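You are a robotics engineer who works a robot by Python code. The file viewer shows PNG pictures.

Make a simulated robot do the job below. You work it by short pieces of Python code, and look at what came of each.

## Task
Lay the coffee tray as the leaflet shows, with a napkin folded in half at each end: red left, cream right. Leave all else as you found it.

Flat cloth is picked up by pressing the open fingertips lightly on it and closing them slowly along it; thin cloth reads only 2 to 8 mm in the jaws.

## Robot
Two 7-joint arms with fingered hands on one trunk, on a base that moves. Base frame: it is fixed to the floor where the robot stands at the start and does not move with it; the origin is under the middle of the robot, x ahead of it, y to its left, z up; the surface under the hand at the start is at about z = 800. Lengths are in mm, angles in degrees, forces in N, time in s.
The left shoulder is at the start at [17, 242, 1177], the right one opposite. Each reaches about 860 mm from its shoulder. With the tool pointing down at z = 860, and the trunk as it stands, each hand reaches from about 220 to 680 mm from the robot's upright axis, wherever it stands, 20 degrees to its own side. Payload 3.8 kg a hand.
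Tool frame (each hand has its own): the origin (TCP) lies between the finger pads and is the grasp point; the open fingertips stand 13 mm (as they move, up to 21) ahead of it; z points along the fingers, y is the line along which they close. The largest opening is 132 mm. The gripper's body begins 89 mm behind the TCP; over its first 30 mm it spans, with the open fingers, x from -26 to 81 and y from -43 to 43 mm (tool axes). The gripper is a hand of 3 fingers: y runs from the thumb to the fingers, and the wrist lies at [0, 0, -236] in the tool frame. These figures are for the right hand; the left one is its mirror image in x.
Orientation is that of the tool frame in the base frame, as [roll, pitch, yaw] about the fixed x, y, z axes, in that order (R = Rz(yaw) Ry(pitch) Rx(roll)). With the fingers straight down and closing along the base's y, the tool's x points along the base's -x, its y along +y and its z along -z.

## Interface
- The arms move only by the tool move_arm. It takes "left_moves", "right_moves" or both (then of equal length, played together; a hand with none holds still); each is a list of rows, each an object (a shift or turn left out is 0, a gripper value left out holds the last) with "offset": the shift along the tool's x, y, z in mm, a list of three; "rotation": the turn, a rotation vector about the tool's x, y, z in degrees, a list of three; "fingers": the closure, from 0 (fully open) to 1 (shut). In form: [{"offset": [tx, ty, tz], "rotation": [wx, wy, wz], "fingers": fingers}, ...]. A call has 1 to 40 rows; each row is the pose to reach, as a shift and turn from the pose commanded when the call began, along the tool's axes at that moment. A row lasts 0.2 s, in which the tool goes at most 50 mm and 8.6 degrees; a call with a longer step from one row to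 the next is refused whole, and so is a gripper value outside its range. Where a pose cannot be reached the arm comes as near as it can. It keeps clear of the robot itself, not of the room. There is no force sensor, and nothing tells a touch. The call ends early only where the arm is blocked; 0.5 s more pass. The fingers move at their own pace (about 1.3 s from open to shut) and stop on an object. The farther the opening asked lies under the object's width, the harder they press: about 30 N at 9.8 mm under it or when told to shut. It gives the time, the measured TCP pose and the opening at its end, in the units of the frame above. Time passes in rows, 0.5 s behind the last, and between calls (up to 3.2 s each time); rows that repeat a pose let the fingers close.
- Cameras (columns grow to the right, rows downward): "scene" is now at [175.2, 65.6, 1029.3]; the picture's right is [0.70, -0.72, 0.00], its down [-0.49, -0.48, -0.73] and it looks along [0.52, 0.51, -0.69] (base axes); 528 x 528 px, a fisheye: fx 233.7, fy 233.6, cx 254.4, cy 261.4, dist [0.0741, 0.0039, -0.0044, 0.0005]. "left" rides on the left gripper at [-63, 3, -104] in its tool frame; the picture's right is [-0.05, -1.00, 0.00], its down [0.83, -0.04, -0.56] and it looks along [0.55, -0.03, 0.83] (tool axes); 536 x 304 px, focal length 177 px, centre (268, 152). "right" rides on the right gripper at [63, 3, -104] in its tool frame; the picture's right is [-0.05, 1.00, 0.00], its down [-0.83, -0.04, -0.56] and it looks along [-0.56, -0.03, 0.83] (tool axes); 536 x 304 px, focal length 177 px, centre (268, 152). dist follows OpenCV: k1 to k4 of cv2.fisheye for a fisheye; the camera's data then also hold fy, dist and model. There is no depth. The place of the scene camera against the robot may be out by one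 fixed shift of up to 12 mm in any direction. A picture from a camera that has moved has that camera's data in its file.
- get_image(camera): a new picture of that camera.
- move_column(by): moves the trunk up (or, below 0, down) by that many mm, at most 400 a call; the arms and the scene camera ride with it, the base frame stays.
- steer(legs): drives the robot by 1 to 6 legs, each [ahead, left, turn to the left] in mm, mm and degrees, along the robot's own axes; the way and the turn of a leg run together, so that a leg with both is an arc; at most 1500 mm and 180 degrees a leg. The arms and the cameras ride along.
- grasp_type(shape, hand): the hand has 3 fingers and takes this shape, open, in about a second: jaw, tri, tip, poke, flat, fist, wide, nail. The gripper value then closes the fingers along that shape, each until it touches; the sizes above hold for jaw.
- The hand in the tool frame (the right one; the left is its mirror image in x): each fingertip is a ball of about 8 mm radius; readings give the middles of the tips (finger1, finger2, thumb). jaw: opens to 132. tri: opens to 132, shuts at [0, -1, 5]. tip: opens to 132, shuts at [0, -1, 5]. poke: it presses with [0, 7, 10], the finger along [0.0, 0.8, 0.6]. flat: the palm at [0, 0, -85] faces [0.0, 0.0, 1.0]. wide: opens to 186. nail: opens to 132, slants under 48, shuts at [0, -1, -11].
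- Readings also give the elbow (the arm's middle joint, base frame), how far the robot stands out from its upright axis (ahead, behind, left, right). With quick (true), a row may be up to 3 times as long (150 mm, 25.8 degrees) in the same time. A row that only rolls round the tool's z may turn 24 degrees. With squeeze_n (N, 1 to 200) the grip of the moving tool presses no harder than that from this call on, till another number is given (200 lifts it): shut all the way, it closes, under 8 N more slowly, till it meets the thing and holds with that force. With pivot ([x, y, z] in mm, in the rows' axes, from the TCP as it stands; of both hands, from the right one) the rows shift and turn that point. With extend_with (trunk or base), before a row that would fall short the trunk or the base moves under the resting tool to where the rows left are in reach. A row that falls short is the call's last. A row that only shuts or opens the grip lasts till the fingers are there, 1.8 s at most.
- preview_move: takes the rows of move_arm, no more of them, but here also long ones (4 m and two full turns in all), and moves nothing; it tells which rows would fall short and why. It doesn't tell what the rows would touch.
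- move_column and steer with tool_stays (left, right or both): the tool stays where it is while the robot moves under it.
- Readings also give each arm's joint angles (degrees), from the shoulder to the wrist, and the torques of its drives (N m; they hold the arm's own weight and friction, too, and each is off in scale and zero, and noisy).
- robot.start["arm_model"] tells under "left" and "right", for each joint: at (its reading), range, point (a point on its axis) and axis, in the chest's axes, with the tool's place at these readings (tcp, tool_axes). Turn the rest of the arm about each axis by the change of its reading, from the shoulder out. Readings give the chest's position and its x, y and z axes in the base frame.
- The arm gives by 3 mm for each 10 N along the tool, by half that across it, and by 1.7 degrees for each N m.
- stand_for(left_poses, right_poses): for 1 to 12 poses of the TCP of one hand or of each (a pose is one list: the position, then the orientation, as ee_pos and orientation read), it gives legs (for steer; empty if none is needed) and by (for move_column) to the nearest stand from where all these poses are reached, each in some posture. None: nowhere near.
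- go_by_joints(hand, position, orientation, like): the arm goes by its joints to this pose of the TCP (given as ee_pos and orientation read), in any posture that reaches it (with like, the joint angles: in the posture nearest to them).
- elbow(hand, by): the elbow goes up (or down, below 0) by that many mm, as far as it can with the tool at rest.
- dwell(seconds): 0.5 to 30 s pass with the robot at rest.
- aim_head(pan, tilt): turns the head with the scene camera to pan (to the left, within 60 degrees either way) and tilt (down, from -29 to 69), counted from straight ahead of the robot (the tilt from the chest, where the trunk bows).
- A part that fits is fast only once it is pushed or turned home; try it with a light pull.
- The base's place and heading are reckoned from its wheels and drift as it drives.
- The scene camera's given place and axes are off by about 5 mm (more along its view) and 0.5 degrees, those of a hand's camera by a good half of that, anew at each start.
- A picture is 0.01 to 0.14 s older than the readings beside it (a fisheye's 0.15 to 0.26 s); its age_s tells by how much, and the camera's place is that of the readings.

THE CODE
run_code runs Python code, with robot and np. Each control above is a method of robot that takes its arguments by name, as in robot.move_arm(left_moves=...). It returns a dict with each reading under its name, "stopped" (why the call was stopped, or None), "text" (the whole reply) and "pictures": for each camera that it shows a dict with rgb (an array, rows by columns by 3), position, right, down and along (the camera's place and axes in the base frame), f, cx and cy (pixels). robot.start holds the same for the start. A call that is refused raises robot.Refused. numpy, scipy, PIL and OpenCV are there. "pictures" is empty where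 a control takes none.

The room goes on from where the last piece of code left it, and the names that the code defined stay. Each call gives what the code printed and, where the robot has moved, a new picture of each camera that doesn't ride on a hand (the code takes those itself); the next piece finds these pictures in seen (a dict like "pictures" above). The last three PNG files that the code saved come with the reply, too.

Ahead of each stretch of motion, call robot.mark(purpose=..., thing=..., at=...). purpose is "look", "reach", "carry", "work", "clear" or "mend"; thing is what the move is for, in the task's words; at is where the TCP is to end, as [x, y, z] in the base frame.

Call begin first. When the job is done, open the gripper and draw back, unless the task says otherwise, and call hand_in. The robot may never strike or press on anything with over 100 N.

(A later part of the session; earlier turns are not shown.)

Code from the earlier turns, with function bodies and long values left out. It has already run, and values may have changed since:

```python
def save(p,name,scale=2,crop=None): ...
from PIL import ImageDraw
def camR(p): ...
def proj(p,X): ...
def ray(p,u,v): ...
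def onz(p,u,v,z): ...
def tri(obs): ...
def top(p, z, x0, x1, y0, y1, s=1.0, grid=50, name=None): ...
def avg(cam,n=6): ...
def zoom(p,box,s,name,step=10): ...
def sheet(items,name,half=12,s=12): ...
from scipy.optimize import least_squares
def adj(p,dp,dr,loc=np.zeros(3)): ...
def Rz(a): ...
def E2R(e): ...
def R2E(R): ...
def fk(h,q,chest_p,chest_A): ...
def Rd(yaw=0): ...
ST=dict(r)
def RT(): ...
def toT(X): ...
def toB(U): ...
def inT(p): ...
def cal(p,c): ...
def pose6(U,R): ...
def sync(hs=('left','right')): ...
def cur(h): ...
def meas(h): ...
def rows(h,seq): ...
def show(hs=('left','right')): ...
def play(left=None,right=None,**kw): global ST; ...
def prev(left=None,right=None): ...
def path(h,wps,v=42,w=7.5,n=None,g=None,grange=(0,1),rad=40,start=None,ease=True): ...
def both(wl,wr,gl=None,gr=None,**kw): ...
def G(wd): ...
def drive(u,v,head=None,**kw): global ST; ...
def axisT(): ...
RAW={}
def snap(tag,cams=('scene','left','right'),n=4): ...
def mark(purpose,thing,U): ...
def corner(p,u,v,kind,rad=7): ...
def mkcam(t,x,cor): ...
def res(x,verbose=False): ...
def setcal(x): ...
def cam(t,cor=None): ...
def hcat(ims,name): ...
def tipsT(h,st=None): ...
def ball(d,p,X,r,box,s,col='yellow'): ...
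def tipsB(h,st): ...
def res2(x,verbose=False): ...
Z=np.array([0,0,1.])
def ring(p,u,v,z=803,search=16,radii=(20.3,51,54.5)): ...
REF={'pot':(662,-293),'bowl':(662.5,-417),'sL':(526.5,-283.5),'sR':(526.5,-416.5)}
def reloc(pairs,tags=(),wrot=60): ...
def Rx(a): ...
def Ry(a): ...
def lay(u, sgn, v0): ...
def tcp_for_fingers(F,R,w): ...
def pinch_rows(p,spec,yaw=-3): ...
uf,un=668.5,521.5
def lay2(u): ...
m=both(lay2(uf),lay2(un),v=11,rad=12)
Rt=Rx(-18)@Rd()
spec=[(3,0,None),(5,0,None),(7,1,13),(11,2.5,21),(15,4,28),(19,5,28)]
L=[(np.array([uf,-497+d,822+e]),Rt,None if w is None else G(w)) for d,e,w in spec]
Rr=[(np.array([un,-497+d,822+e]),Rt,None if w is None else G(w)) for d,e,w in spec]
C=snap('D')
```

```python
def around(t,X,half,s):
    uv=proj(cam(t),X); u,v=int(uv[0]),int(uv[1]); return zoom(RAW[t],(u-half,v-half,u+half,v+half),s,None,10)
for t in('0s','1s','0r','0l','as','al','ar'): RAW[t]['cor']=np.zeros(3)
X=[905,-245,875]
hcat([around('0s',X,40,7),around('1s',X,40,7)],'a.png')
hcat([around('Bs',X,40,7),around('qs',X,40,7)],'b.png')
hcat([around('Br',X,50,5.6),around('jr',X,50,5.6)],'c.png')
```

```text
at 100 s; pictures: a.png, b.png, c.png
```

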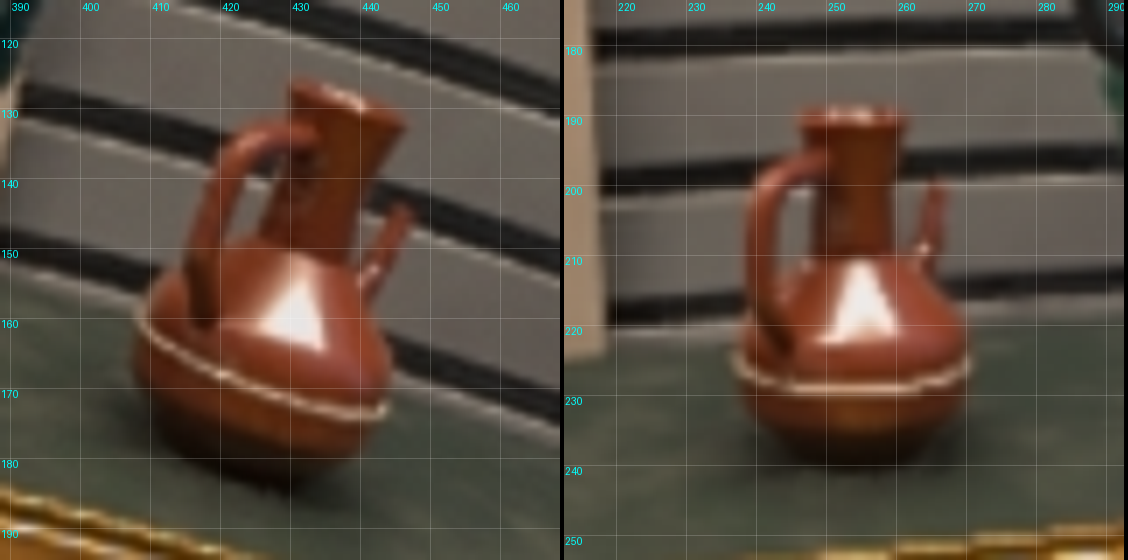

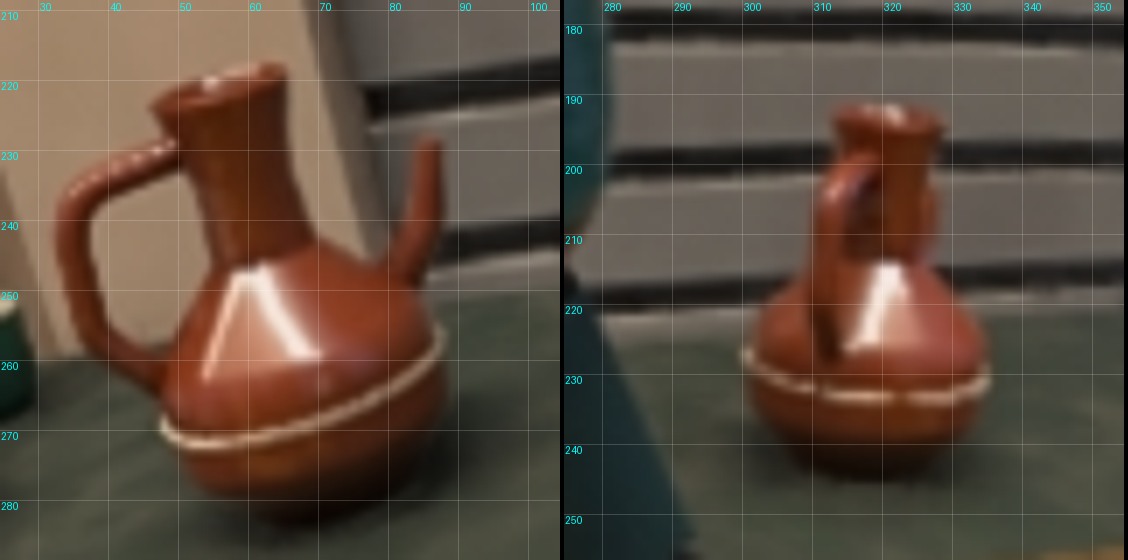

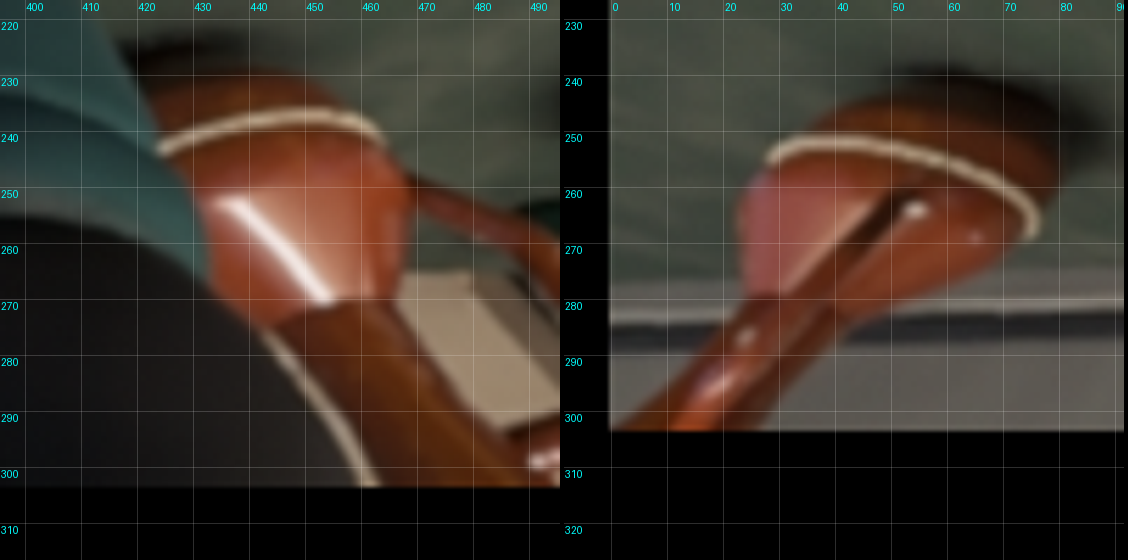

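```python
cs={t:cam(t) for t in('0s','1s','Bs','qs')}
def T3(**k): 
    X,e=tri([(cam(t[1:] if t[0]=='_' else t),*uv) for t,uv in k.items()]); return X.round(1),np.abs(e).max().round(1)
print('mouth',T3(_0s=(438.2,129.3),_1s=(254,190.2),Bs=(55.7,221),qs=(321,193.3)))
print('spout',T3(_0s=(446,144.3),_1s=(265.8,199.8),Bs=(86,228.7),qs=(326.5,203.3)))
print('handle knee',T3(_0s=(421.5,137),_1s=(241,201.5),Bs=(35.3,237.5),qs=(312.6,205)))
print('band',T3(_0s=(426,165.5),_1s=(253.7,225),Bs=(67.7,263),qs=(317.7,228.5)))
def width(t,a,b,X):
    c=cam(t); ang=np.arccos(ray(c,*a)@ray(c,*b)); return (2*np.linalg.norm(np.array(X)-c['position'])*np.sin(ang/2)).round(1)
X=[905,-245,900]
print('mouth w',width('Bs',(46,223.5),(65.3,218.3),[905,-245,955]),'neck',width('Bs',(52.3,236),(66,233),X),width('1s',(247.8,205),(259.8,205),X),'body',width('Bs',(47.5,269),(88,257),[905,-245,850]))
hcat([around('0s',[950,-10,830],30,9),around('ks',[950,-10,830],30,9)],'a.png')
hcat([around('bs',[950,-10,830],30,9),around('Bs',[960,-10,830],30,9)],'b.png')
hcat([around('Ar',[900,-10,830],40,7),around('jl',[555,230,830],40,7)],'c.png')
```

```text
mouth (array([ 891.9, -246. ,  952.9]), np.float64(1.5))
spout (array([ 938.7, -298.2,  912.6]), np.float64(1.4))
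handle knee (array([ 857.4, -199.1,  927.1]), np.float64(2.1))
band (array([ 891.8, -245.1,  844.2]), np.float64(1.3))
mouth w 48.9 neck 35.2 37.5 body 109.3
at 100 s; pictures: a.png, b.png, c.png
```

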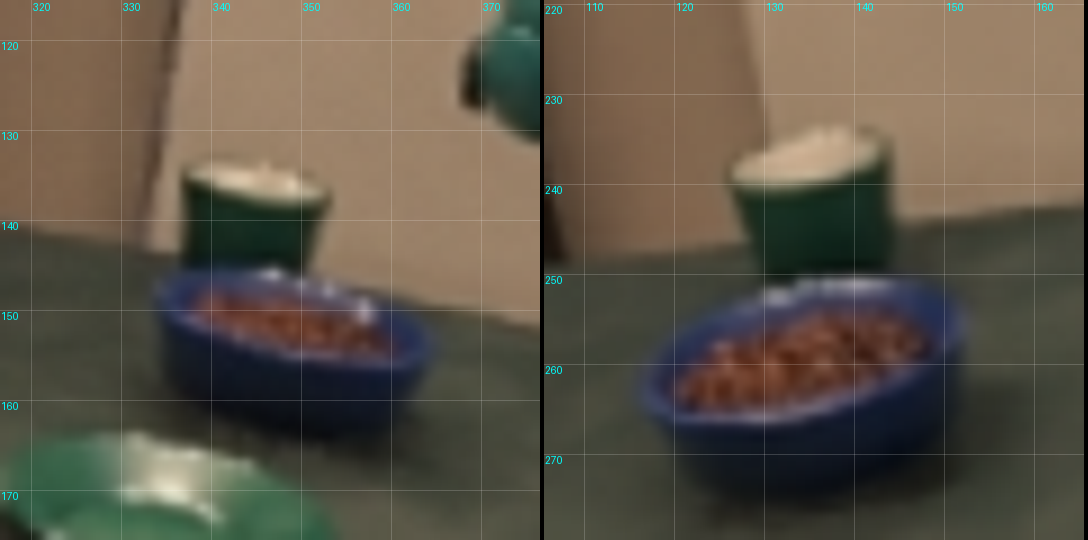

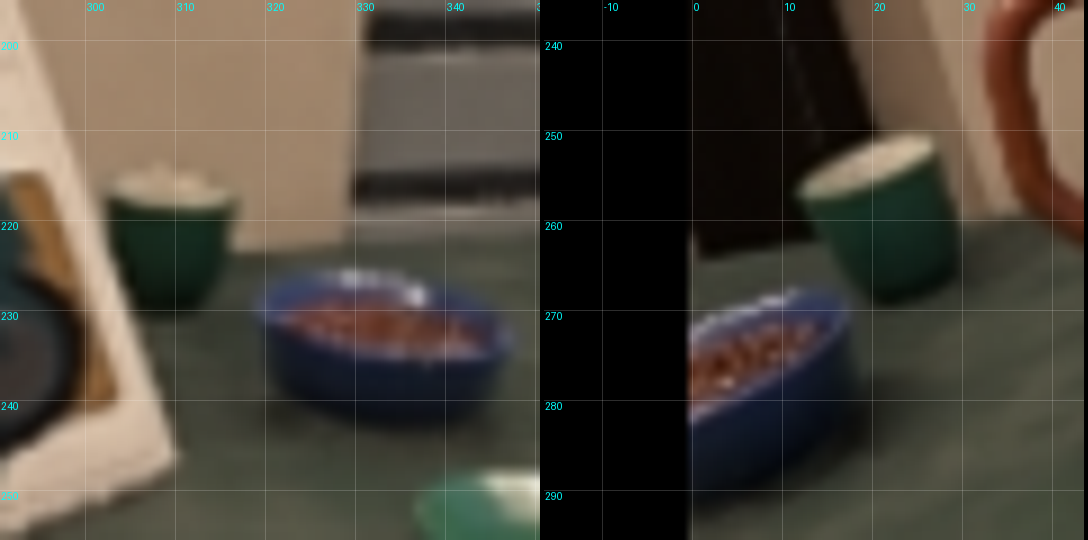

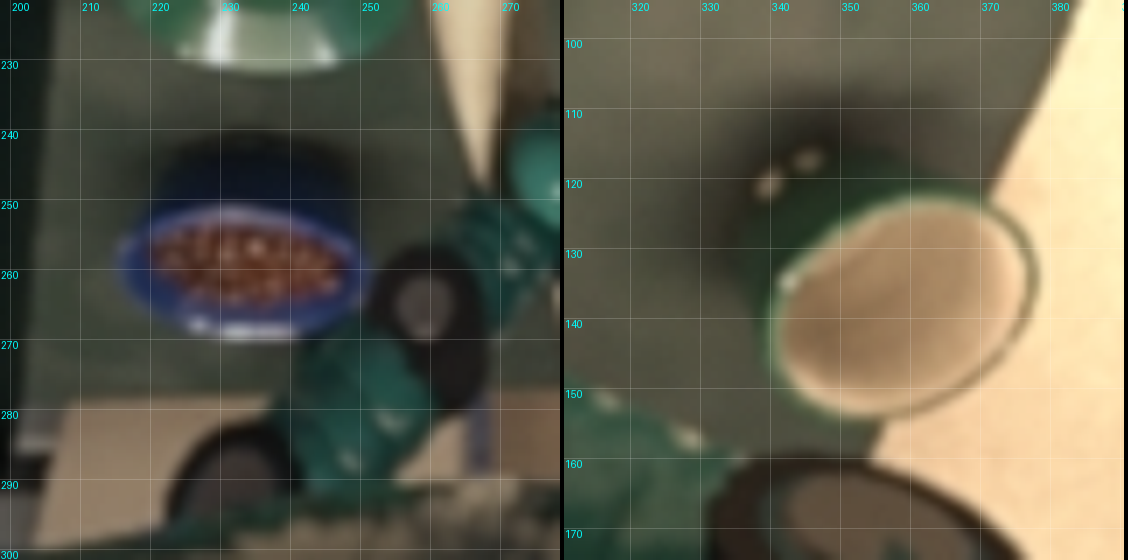

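```python
def circfit(obs,x0):
    # obs: {tag:[(u,v),...]} points on a level rim ; x=(u,v,z,r)
    def rs(x):
        o=[]
        for t,pts in obs.items():
            tt=np.linspace(0,2*np.pi,720); c=proj(cam(t),np.stack([x[0]+x[3]*np.cos(tt),x[1]+x[3]*np.sin(tt),np.full_like(tt,x[2])],1))
            for p in pts: o.append(np.nanmin(np.linalg.norm(c-p,axis=1)))
        return np.array(o)
    f=least_squares(rs,x0,diff_step=2e-4); return f.x.round(1),rs(f.x).max().round(1)
print('bowl',T3(_0s=(349.3,150.8),ks=(134.5,258.2),bs=(333.3,230.7),Ar=(233,260.3)))
print('cup2',T3(_0s=(345,135.8),ks=(135,237),bs=(309.5,216.7),Bs=(19.3,254.2)))
print(width('ks',(116.3,263),(152.5,254),[905,-15,835]),width('0s',(333.5,148),(365,154),[905,-15,835]),width('ks',(126,239),(144.3,235.3),[1000,5,852]))
def tv(t,z,u,v,H=80,s=3): return top(cam(t),z,u-H,u+H,v-H,v+H,s,20)
hcat([tv('jl',852,555,230,60),tv('jr',852,555,230,60),tv('js',852,555,230,60),tv('Al',852,555,230,60)],'a.png')
hcat([tv('jl',816,575,535),tv('bs',816,575,535),tv('0l',816,575,535)],'b.png')
hcat([tv('kl',816,745,5),tv('Ar',816,745,5),tv('ks',816,745,5)],'c.png')
```

```text
bowl (array([887.1, -19.2, 833.9]), np.float64(2.1))
cup2 (array([1016.6,    4.6,  847.9]), np.float64(0.2))
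94.4 93.7 53.7
at 100 s; pictures: a.png, b.png, c.png
```

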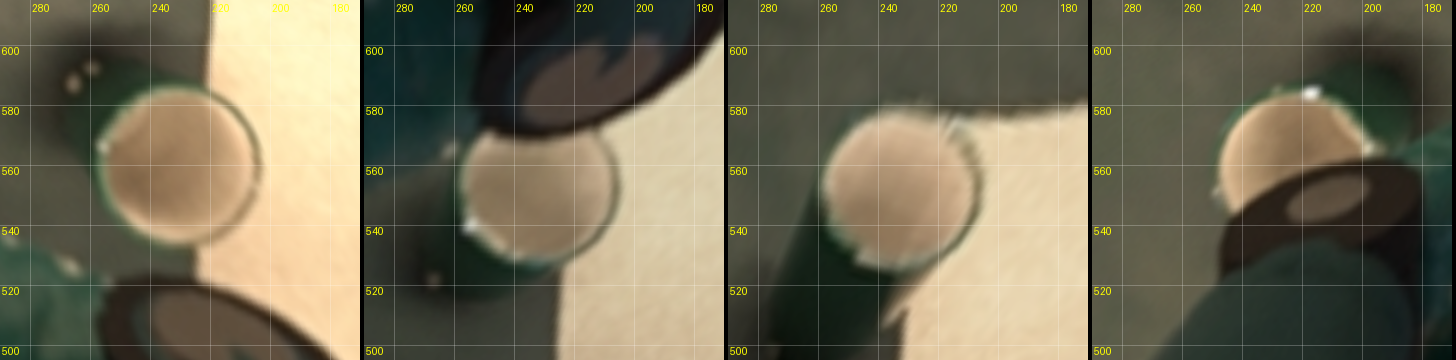

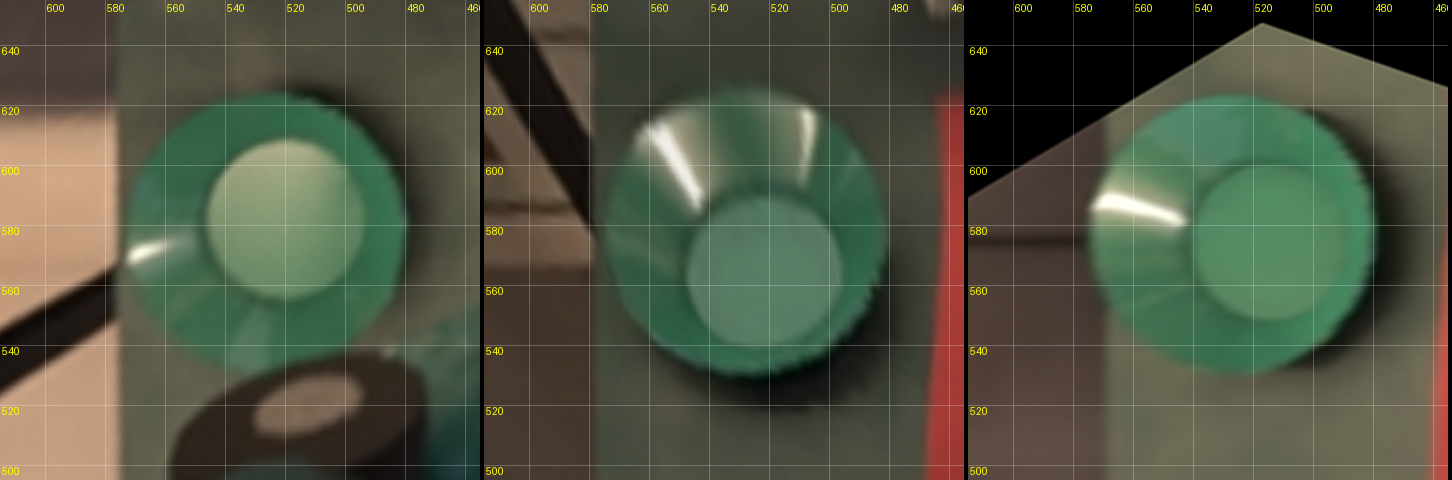

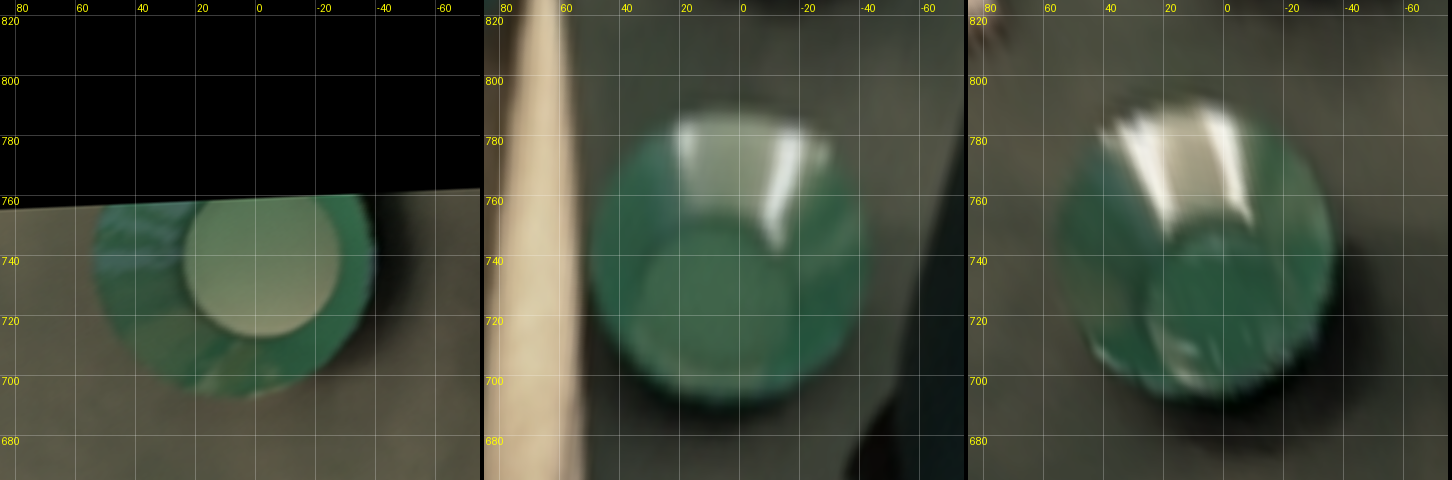

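```python
ax=axisT(); print(ax); S1=np.array([225,-280.]); off=np.array([S1[0]-ax[0],S1[1]-ax[1],0])
V=lambda *a: np.array(a,float)
park=(V(600,-640,960)-off,Rd(-20))
keys=[(V(668,-470,900)+off,Rd()),(V(850,-235,1005),Rd(-50)),(V(892,-245.5,1000),Rd(-50)),(V(892,-245.5,920),Rd(-50)),(V(662,-293,950),Rd(-90)),(V(662,-293,1010),Rd(-90)),
(V(887,-19,930),Rd(-60)),(V(887,-19,822),Rd(-60)),(V(800,-400,870),Rd(-90)),(V(662,-417,824),Rd(-90)),(V(662,-417,1000),Rd(-90)),(V(740,7,900),Rd(-60)),(V(740,7,815),Rd(-60)),(V(526,-416,900),Rd(-60)),(V(526,-416,818),Rd(-60))]
prev(left=[(U-off,R,None) for U,R in keys],right=[(V(522,-485,900),Rd(),None),(park[0],park[1],None)])
```

```text
[ 144.28369838 -521.0792908   -22.15392517]
every row is in reach
left fingertips at the last pose, as now bent (base frame): [[666.0, -440.0, 813.0], [648.0, -425.0, 813.0], [628.0, -467.0, 814.0]]
right fingertips at the last pose, as now bent (base frame): [[779.0, -613.0, 955.0], [803.0, -613.0, 955.0], [791.0, -658.0, 956.0]]
at 100 s; pictures: scene
```

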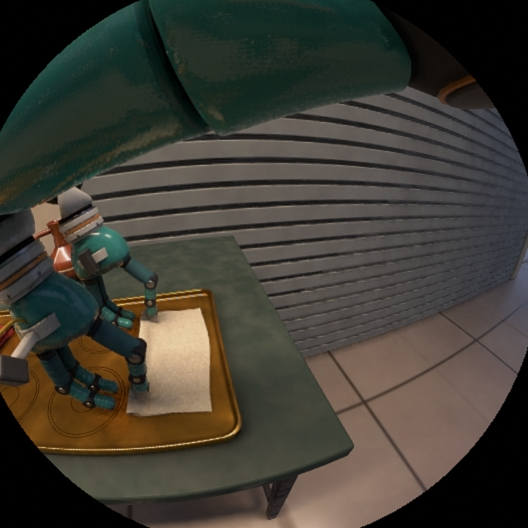

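```python
mark('clear','cream napkin',V(880,-243,1010)-off)
pl,pr=cur('left'),cur('right')
parkU=V(450,-700,960)-off
m=both([(pl[0]+V(0,12,55),pl[1]),(V(880,-243,1010)-off,Rd(-50))],[(pr[0]+V(0,12,60),pr[1]),(V(480,-620,940),Rd(-10)),(parkU,Rd(-20))],gl=G(84),gr=G(84),grange=(.3,1),v=42,rad=30)
print(len(m['left'])); play(**m)
C=snap('E',n=2)
mark('reach','coffee pot',[880,-243,1010])
drive(*S1); show()
C=snap('F'); save(C[1],'l.png',2)
for t in('Fl','Fs'):
    print(t,{k:(lambda r:(r[0].tolist(),round(float(r[1]),1)))(ring(cam(t),*x)) for k,x in REF.items()})
hcat([top(cam('Fl'),953,820,980,-330,-170,3,20),top(cam('Fl'),844,800,960,-330,-170,3,20)],'a.png')
top(cam('Fs'),804,420,780,-640,-60,2,20,'b.png')
```

```text
16
t 103.7 stopped None base [313.4, -426.7, -1.8] chest [303.1, -426.2, 1178.7]
left T [ 798.8 -485.4 1007.7] err [-0.5 -1.3 -2.3] rot err [-0.1  0.2  0.1] w 82.9 tips [[-11.6, 49.7, 4.8], [12.6, 48.1, 5.2], [0.4, -51.3, 3.2]]
   q [85.9, 50.5, -55.0, 60.8, -97.6, 101.4, -90.6] tau [26.15, 5.71, 6.26, 1.09, -0.01, -0.09, -0.03] elbow [ 587. -279. 1191.]
right T [ 368.5 -943.2  961.2] err [-0.8 -2.1  1.2] rot err [0.3 0.1 0.1] w 82.2 tips [[12.2, 49.9, 5.5], [-11.7, 50.3, 4.9], [0.2, -51.0, 4.1]]
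   q [70.0, 87.2, -59.0, 123.9, 94.8, -84.9, -38.5] tau [10.07, 6.01, 5.24, -1.05, -0.03, -0.35, -0.17] elbow [  102. -1077.  1222.]
leg [-16. 254.   0.] 0 stopped None axis T [ 225.6 -284.2  -22.2]
t 106.6 stopped None base [307.2, -176.3, -1.8] chest [298.7, -176.8, 1178.7]
left T [ 879.4 -249.4 1007.9] err [0. 0. 0.] rot err [0. 0. 0.] w 82.9 tips [[-11.6, 49.7, 4.8], [12.6, 48.1, 5.2], [0.4, -51.3, 3.2]]
   q [85.9, 50.5, -54.9, 60.9, -97.6, 101.4, -90.4] tau [27.41, 5.3, 5.66, 1.1, 0.01, 0.01, -0.04] elbow [ 668.  -46. 1193.]
right T [ 451.  -707.4  962.6] err [0. 0. 0.] rot err [0. 0. 0.] w 82.2 tips [[12.2, 49.9, 5.5], [-11.7, 50.3, 4.9], [0.2, -51.0, 4.1]]
   q [70.1, 87.0, -59.0, 123.9, 94.7, -85.0, -38.4] tau [9.49, 6.21, 5.19, -0.84, 0.03, -0.24, -0.18] elbow [ 185. -841. 1223.]
Fl {'pot': ([658.5, -301.0], 8.8), 'bowl': ([659.0, -426.0], 30.3), 'sL': ([521.5, -290.75], 7.5), 'sR': ([521.5, -425.0], 29.5)}
Fs {'pot': ([664.25, -301.75], 33.6), 'bowl': ([664.5, -425.75], 29.6), 'sL': ([527.75, -291.25], 35.6), 'sR': ([528.0, -424.25], 35.6)}
at 107 s; pictures: scene, l.png, a.png, b.png
```

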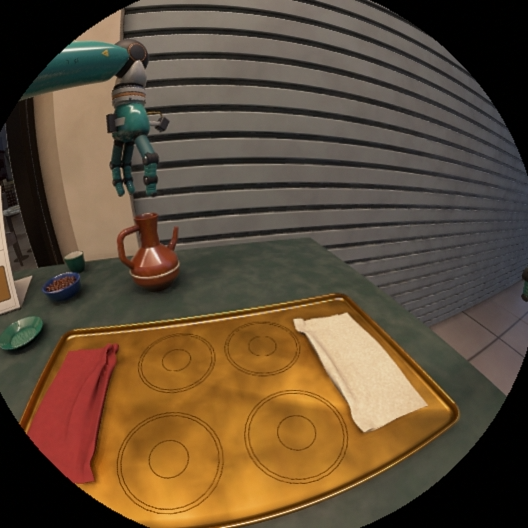

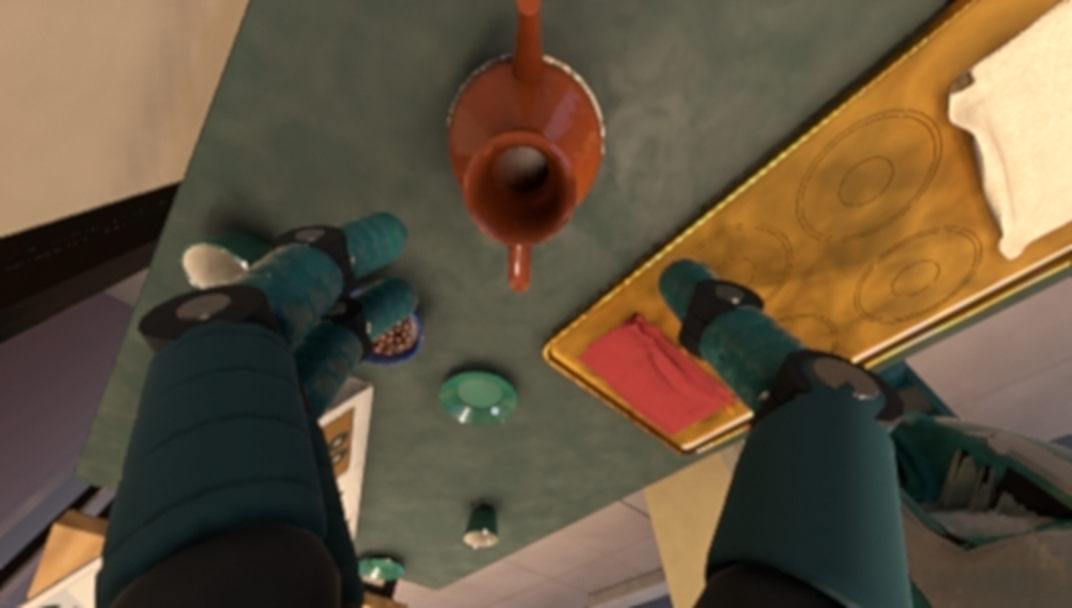

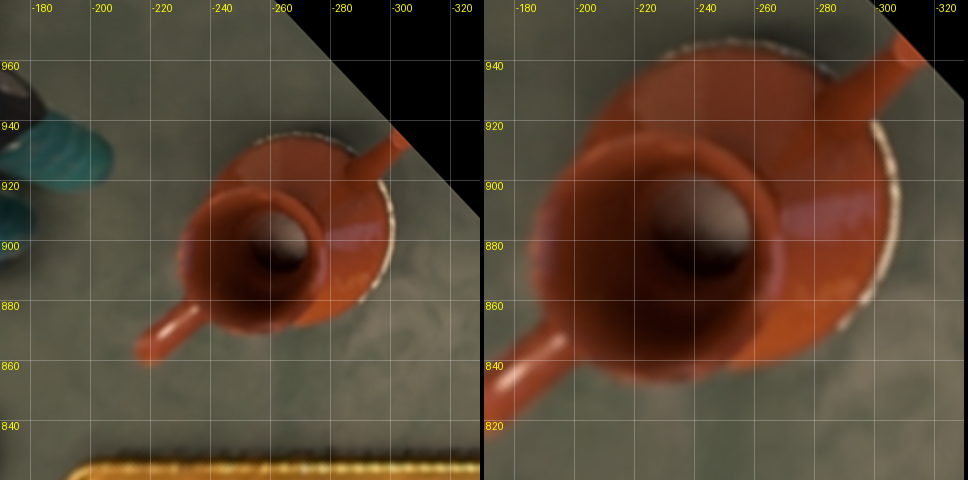

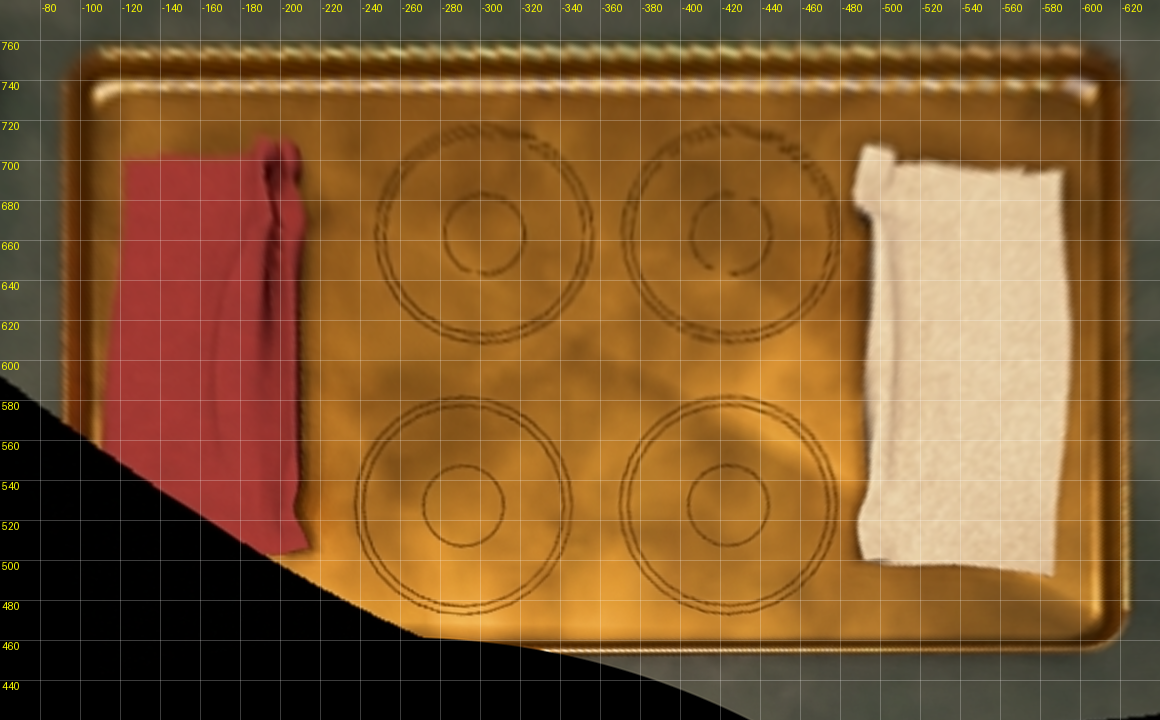

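```python
reloc([((662.4,-301.7),REF['pot']),((662.6,-425.8),REF['bowl']),((526,-291.2),REF['sL']),((526.2,-424.4),REF['sR'])],('Fl','Fs'))
pot=V(893,-245.8,0); Rp=Rd(-49)
mark('reach','coffee pot',pot+920*Z)
L=path('left',[(pot+975*Z,Rp),(pot+920*Z,Rp)],v=24,rad=15)
L+=[(pot+920*Z,Rp,1.0)]
play(left=L,squeeze_n=25)
C=snap('G',('scene','left'),2); save(C[1],'l.png',2); around('Gs',pot+900*Z,60,6).save('a.png')
```

```text
reloc [-1.15  6.24  0.2 ] res [ 0.3 -0.2  0.4 -0.3 -0.7  0.3 -0.   0.1  0.2] COR [-2.25 -5.78  1.84]
t 110.8 stopped None base [307.1, -176.1, -1.8] chest [297.8, -177.0, 1179.1]
left T [ 894.9 -244.9  920.6] err [1.9 0.9 0.6] rot err [-0.2 -0.2  0. ] w 28.2 tips [[-11.7, 19.7, 5.0], [12.0, 20.9, 5.1], [0.1, -24.1, 4.1]]
   q [80.1, 46.0, -57.7, 55.4, -100.8, 92.0, -93.0] tau [27.71, 6.27, 5.94, 1.02, -0.12, -0.04, -0.11] elbow [ 666.  -51. 1149.]
at 111 s; pictures: scene, l.png, a.png
```

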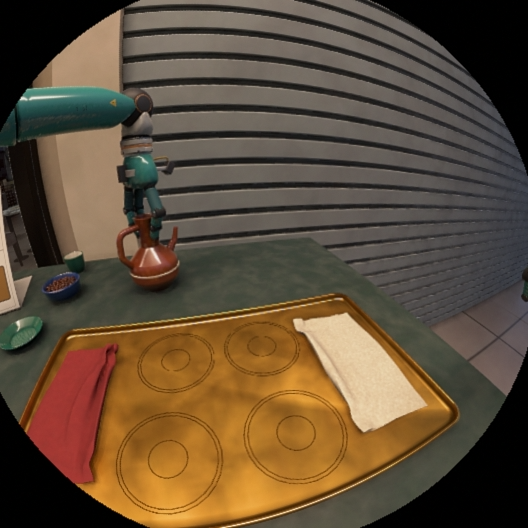

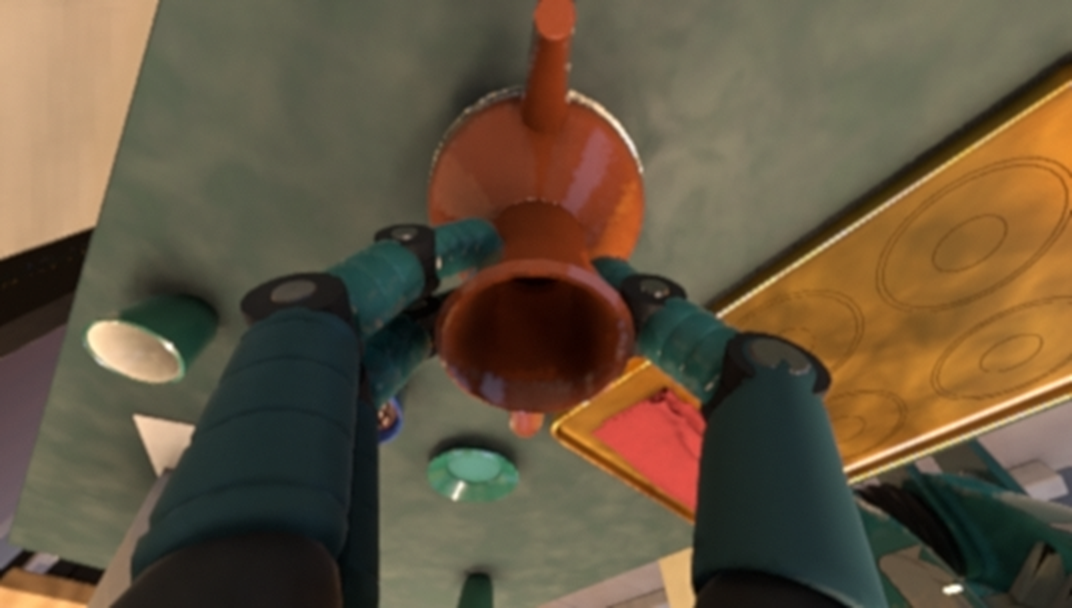

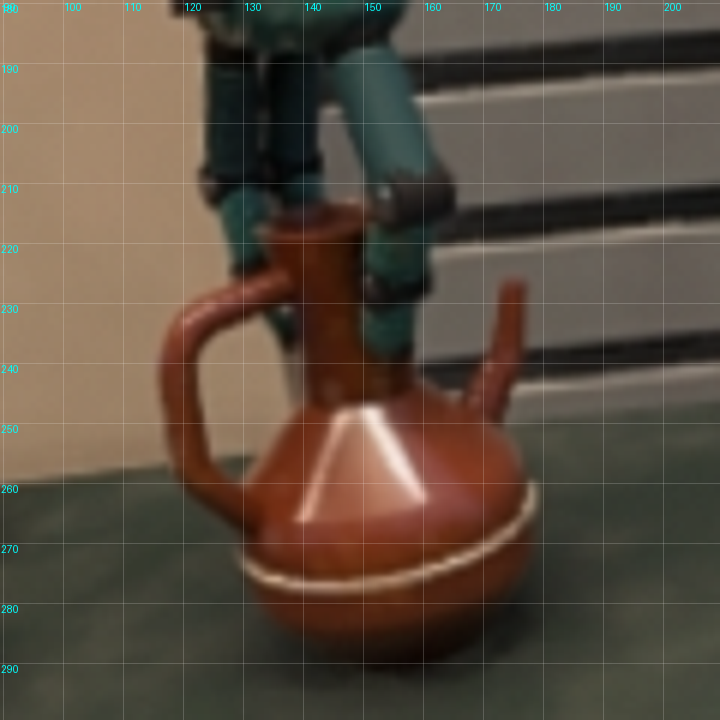

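```python
tp=V(*REF['pot'],0); Rq=Rd(-90)
mark('carry','coffee pot',tp+923*Z)
L=path('left',[(pot+965*Z,Rp),(tp+V(30,6,965),Rd(-86)),(tp+938*Z,Rq)],v=24,rad=22)
play(left=L)
C=snap('H',('scene','left'),3); save(C[1],'l.png',2)
def drawcirc(t,circles,box,s,name=None):
    p=cam(t); im=zoom(RAW[t],box,s,None,0); d=ImageDraw.Draw(im); tt=np.linspace(0,2*np.pi,60)
    for (u,v,z,r) in circles:
        uv=(proj(p,np.stack([u+r*np.cos(tt),v+r*np.sin(tt),np.full_like(tt,z)],1))-np.array(box[:2])+.5)*s
        if np.isfinite(uv).all(): d.line([tuple(x) for x in uv],fill=(0,255,255))
    if name: im.save(name)
    return im
U=meas('left')[0]; dz=U[2]-920.6
drawcirc('Hs',[(U[0],U[1],844+dz,54),(U[0],U[1],953+dz,24)],(90,200,270,410),4,'a.png')
top(cam('Hl'),844+dz,580,740,-380,-220,4,20,'b.png')
```

```text
t 114.2 stopped None base [307.1, -176.0, -1.8] chest [298.1, -176.9, 1179.1]
left T [ 662.7 -291.2  937.4] err [ 0.7  1.8 -0.6] rot err [ 0.  -0.2  0. ] w 27.3 tips [[-11.7, 19.7, 5.0], [12.0, 20.9, 5.1], [-0.7, -22.7, 3.9]]
   q [74.0, 54.4, -57.2, 113.8, -96.3, 96.9, -85.5] tau [23.1, 5.18, 8.79, 1.2, 0.06, -0.07, -0.11] elbow [ 654.    6. 1145.]
at 114 s; pictures: scene, l.png, a.png, b.png
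```

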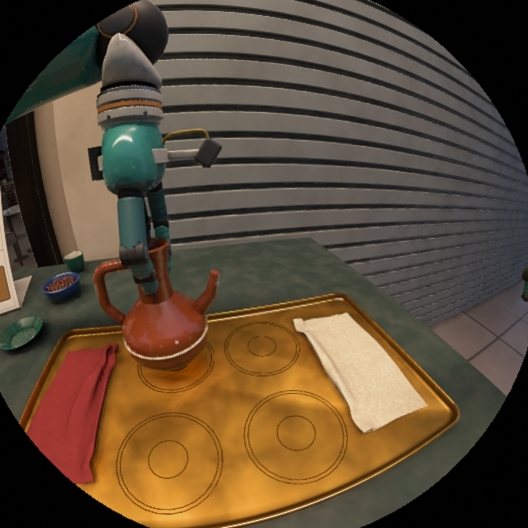

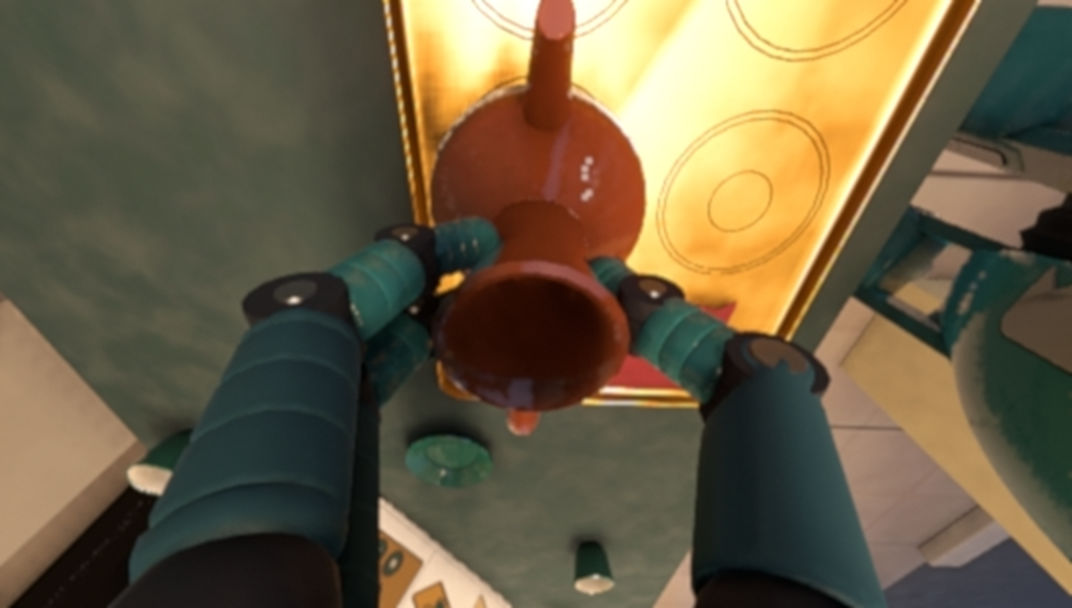

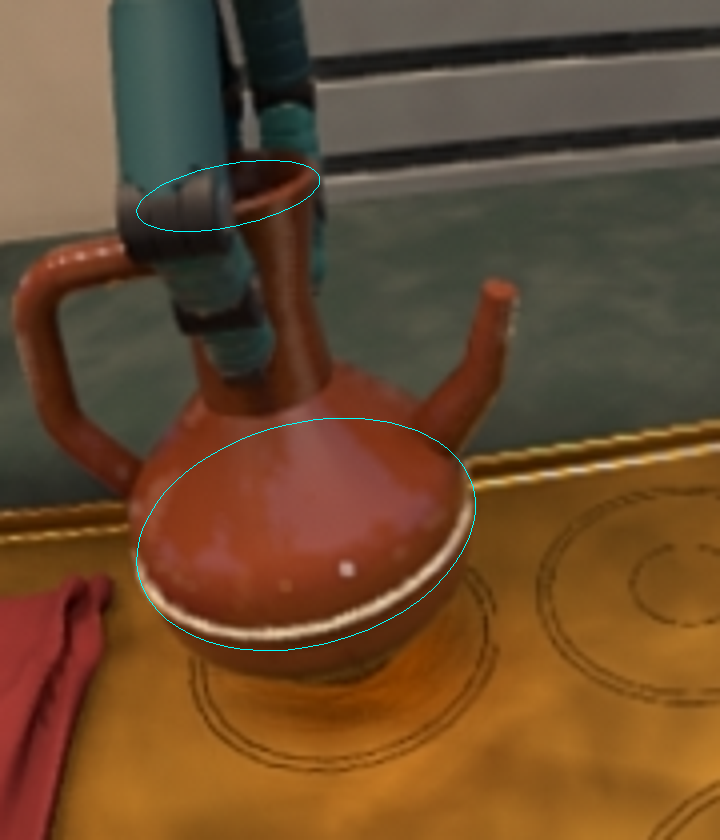

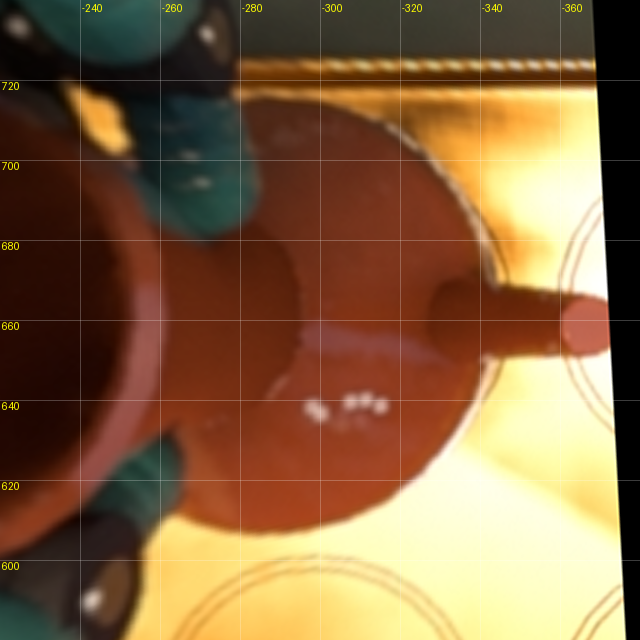

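```python
tp2=tp+V(0,-2,0)
mark('carry','coffee pot',tp2+922*Z)
play(left=[(tp2+z*Z,Rq,None) for z in(933,928,924.5,922.3)])
mark('clear','coffee pot',tp2+990*Z)
bowl=V(887,-19,0)
L=[(tp2+922.3*Z,Rq,G(62))]
L+=path('left',[(tp2+998*Z,Rq),(V(730,-215,1000),Rq)],start=(tp2+922.3*Z,Rq),v=36,rad=15,g=G(116),grange=(.3,1),ease=True)[:-1]
L+=path('left',[(V(800,-120,975),Rq),(bowl+V(-3,-5,905),Rd(-85))],start=L[-1][:2],v=42,rad=30)
print(len(L)); play(left=L)
C=snap('I',('scene','left'),3); save(C[1],'l.png',2)
top(cam('Il'),834,820,960,-90,50,4,20,'b.png')
drawcirc('Is',[(662,-293,847.5,54),(662,-293,955,24)],(90,200,270,410),4,'a.png')
```

```text
t 115.2 stopped None base [307.1, -176.1, -1.8] chest [296.9, -176.4, 1180.1]
left T [ 662.6 -294.4  925.6] err [0.6 0.6 3.3] rot err [-0.1 -0.3  0. ] w 27.3 tips [[-11.7, 19.7, 5.0], [12.0, 20.9, 5.1], [-0.7, -22.7, 3.9]]
   q [72.9, 53.7, -58.2, 113.2, -98.0, 95.8, -85.8] tau [19.71, 4.36, 6.03, 0.49, -0.31, -0.01, -0.03] elbow [ 653.    5. 1134.]
17
t 120.0 stopped None base [307.1, -176.1, -1.8] chest [297.8, -176.7, 1179.8]
left T [884.1 -24.2 903.6] err [ 0.1 -0.2 -1.4] rot err [ 0.2  0.2 -0.1] w 116.7 tips [[-11.9, 66.6, 4.7], [11.7, 65.5, 4.9], [-0.1, -67.6, 4.0]]
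   q [64.4, 72.8, -54.5, 68.8, -92.6, 86.3, -143.7] tau [19.66, 9.3, 6.65, 0.66, -0.04, -0.08, -0.11] elbow [ 614.  104. 1161.]
at 120 s; pictures: scene, l.png, b.png, a.png
```

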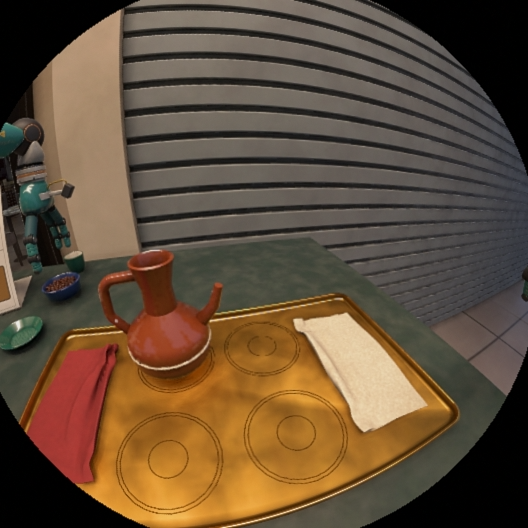

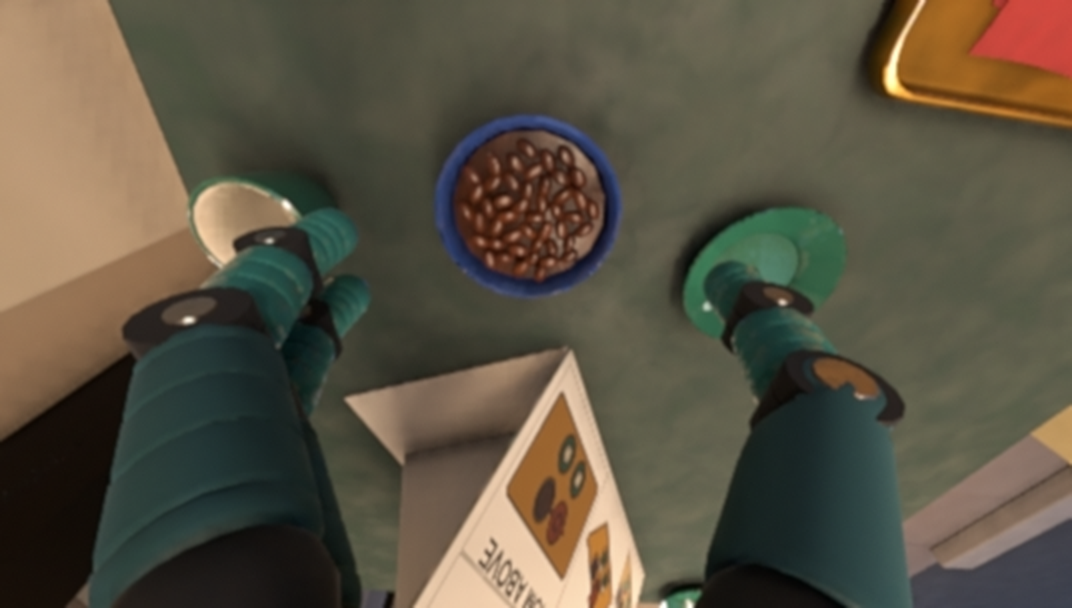

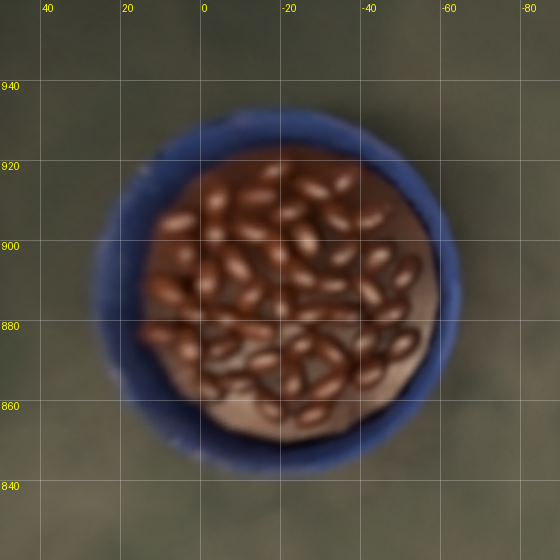

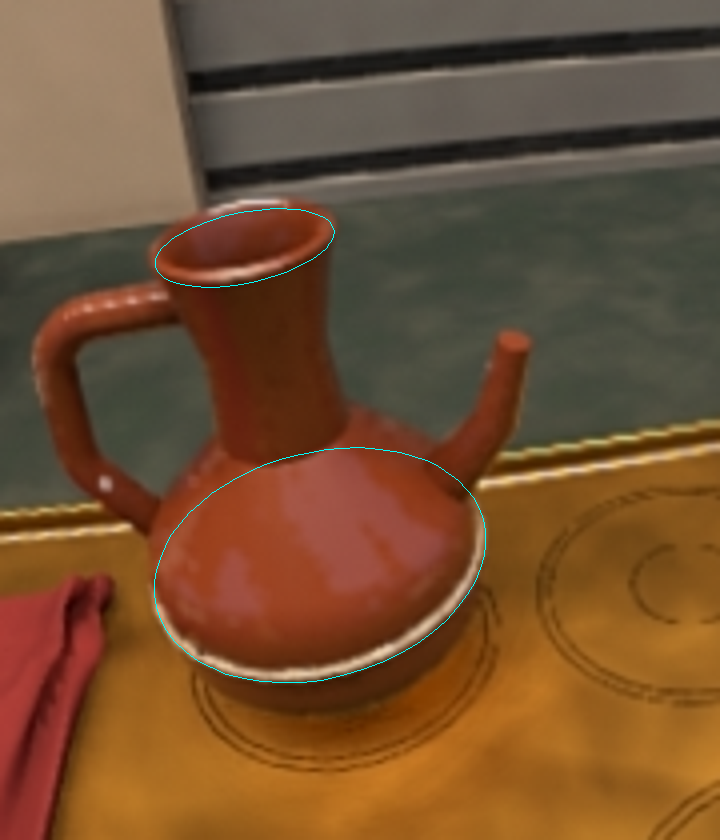

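```python
bowl=V(887.3,-19,0); Rb=Rd(-82)
mark('reach','bowl',bowl+826*Z)
L=path('left',[(bowl+870*Z,Rb),(bowl+826*Z,Rb)],v=22,rad=15)+[(bowl+826*Z,Rb,1.0)]
play(left=L,squeeze_n=14)
C=snap('J',('scene','left'),2); save(C[1],'l.png',2)
```

```text
t 123.8 stopped None base [307.1, -176.0, -1.8] chest [297.7, -176.6, 1179.8]
left T [888.2 -18.4 826.7] err [0.9 0.6 0.7] rot err [-0.1 -0.1  0. ] w 79.8 tips [[-11.8, 46.9, 4.4], [11.7, 46.9, 4.7], [0.1, -51.3, 4.6]]
   q [59.4, 67.4, -56.3, 62.6, -95.0, 78.3, -143.6] tau [20.68, 9.68, 6.21, 0.54, 0.07, -0.05, -0.04] elbow [ 619.   91. 1127.]
at 124 s; pictures: scene, l.png
```

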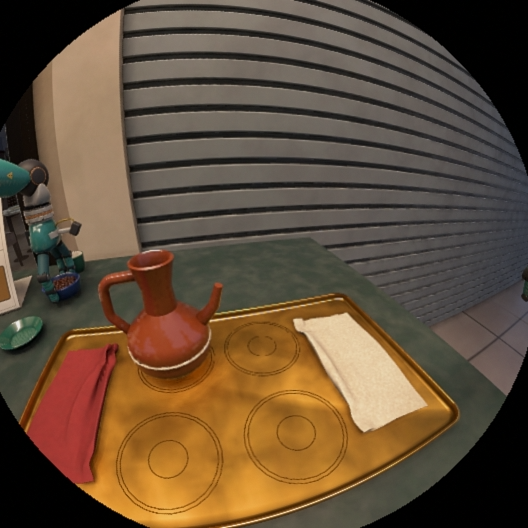

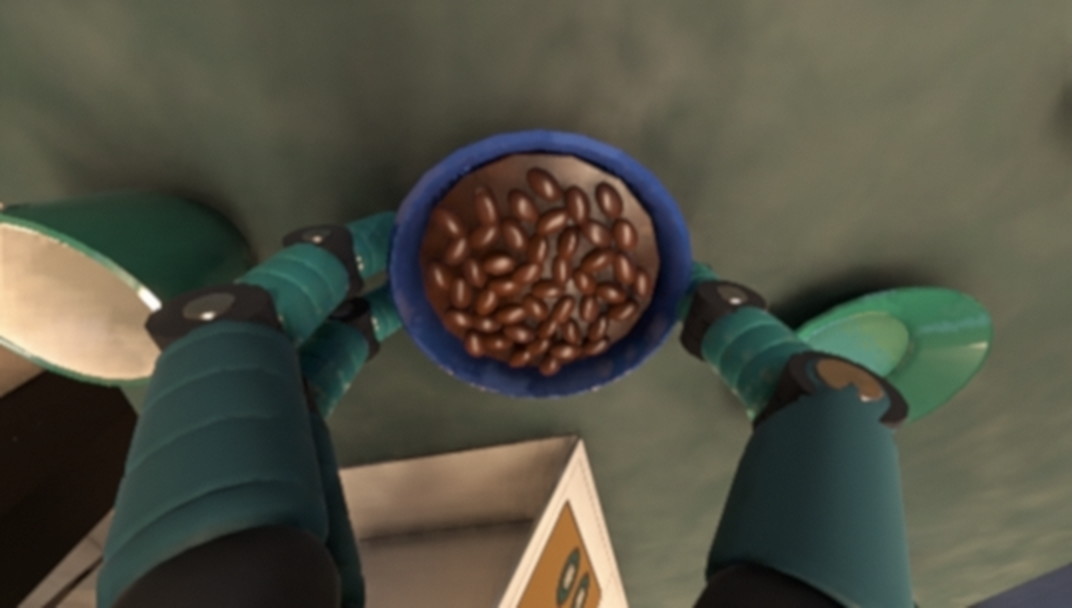

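```python
tb=V(*REF['bowl'],0)
L=path('left',[(bowl+V(-2,-4,872),Rb),(V(835,-230,880),Rd(-86)),(V(815,-370,880),Rq),(V(740,-440,878),Rq),(tb+V(2,-16,868),Rq),(tb+V(0,-6,843),Rq)],v=30,rad=28)
print(len(L)); prev(left=L)
mark('carry','bowl',tb+831*Z)
play(left=L)
C=snap('K',('scene','left'),3); save(C[1],'l.png',2)
U=meas('left')[0]; dz=U[2]-826.7
top(cam('Kl'),834+dz,590,740,-500,-340,4,20,'b.png')
```

```text
23
every row is in reach
left fingertips at the last pose, as now bent (base frame): [[817.0, -157.0, 839.0], [808.0, -134.0, 839.0], [721.0, -179.0, 839.0]]
t 128.9 stopped None base [307.1, -176.0, -1.8] chest [297.8, -176.7, 1179.8]
left T [ 664.2 -423.2  842.8] err [ 1.7 -0.2 -0.2] rot err [-0.4 -0.1  0.1] w 79.8 tips [[-11.8, 46.9, 4.4], [12.1, 46.4, 5.8], [0.1, -51.3, 4.6]]
   q [76.5, 30.4, -67.8, 87.8, -106.9, 88.5, -87.1] tau [24.73, 3.16, 7.4, 1.78, 0.07, 0.01, -0.02] elbow [ 649. -124. 1094.]
at 129 s; pictures: scene, l.png, b.png
```

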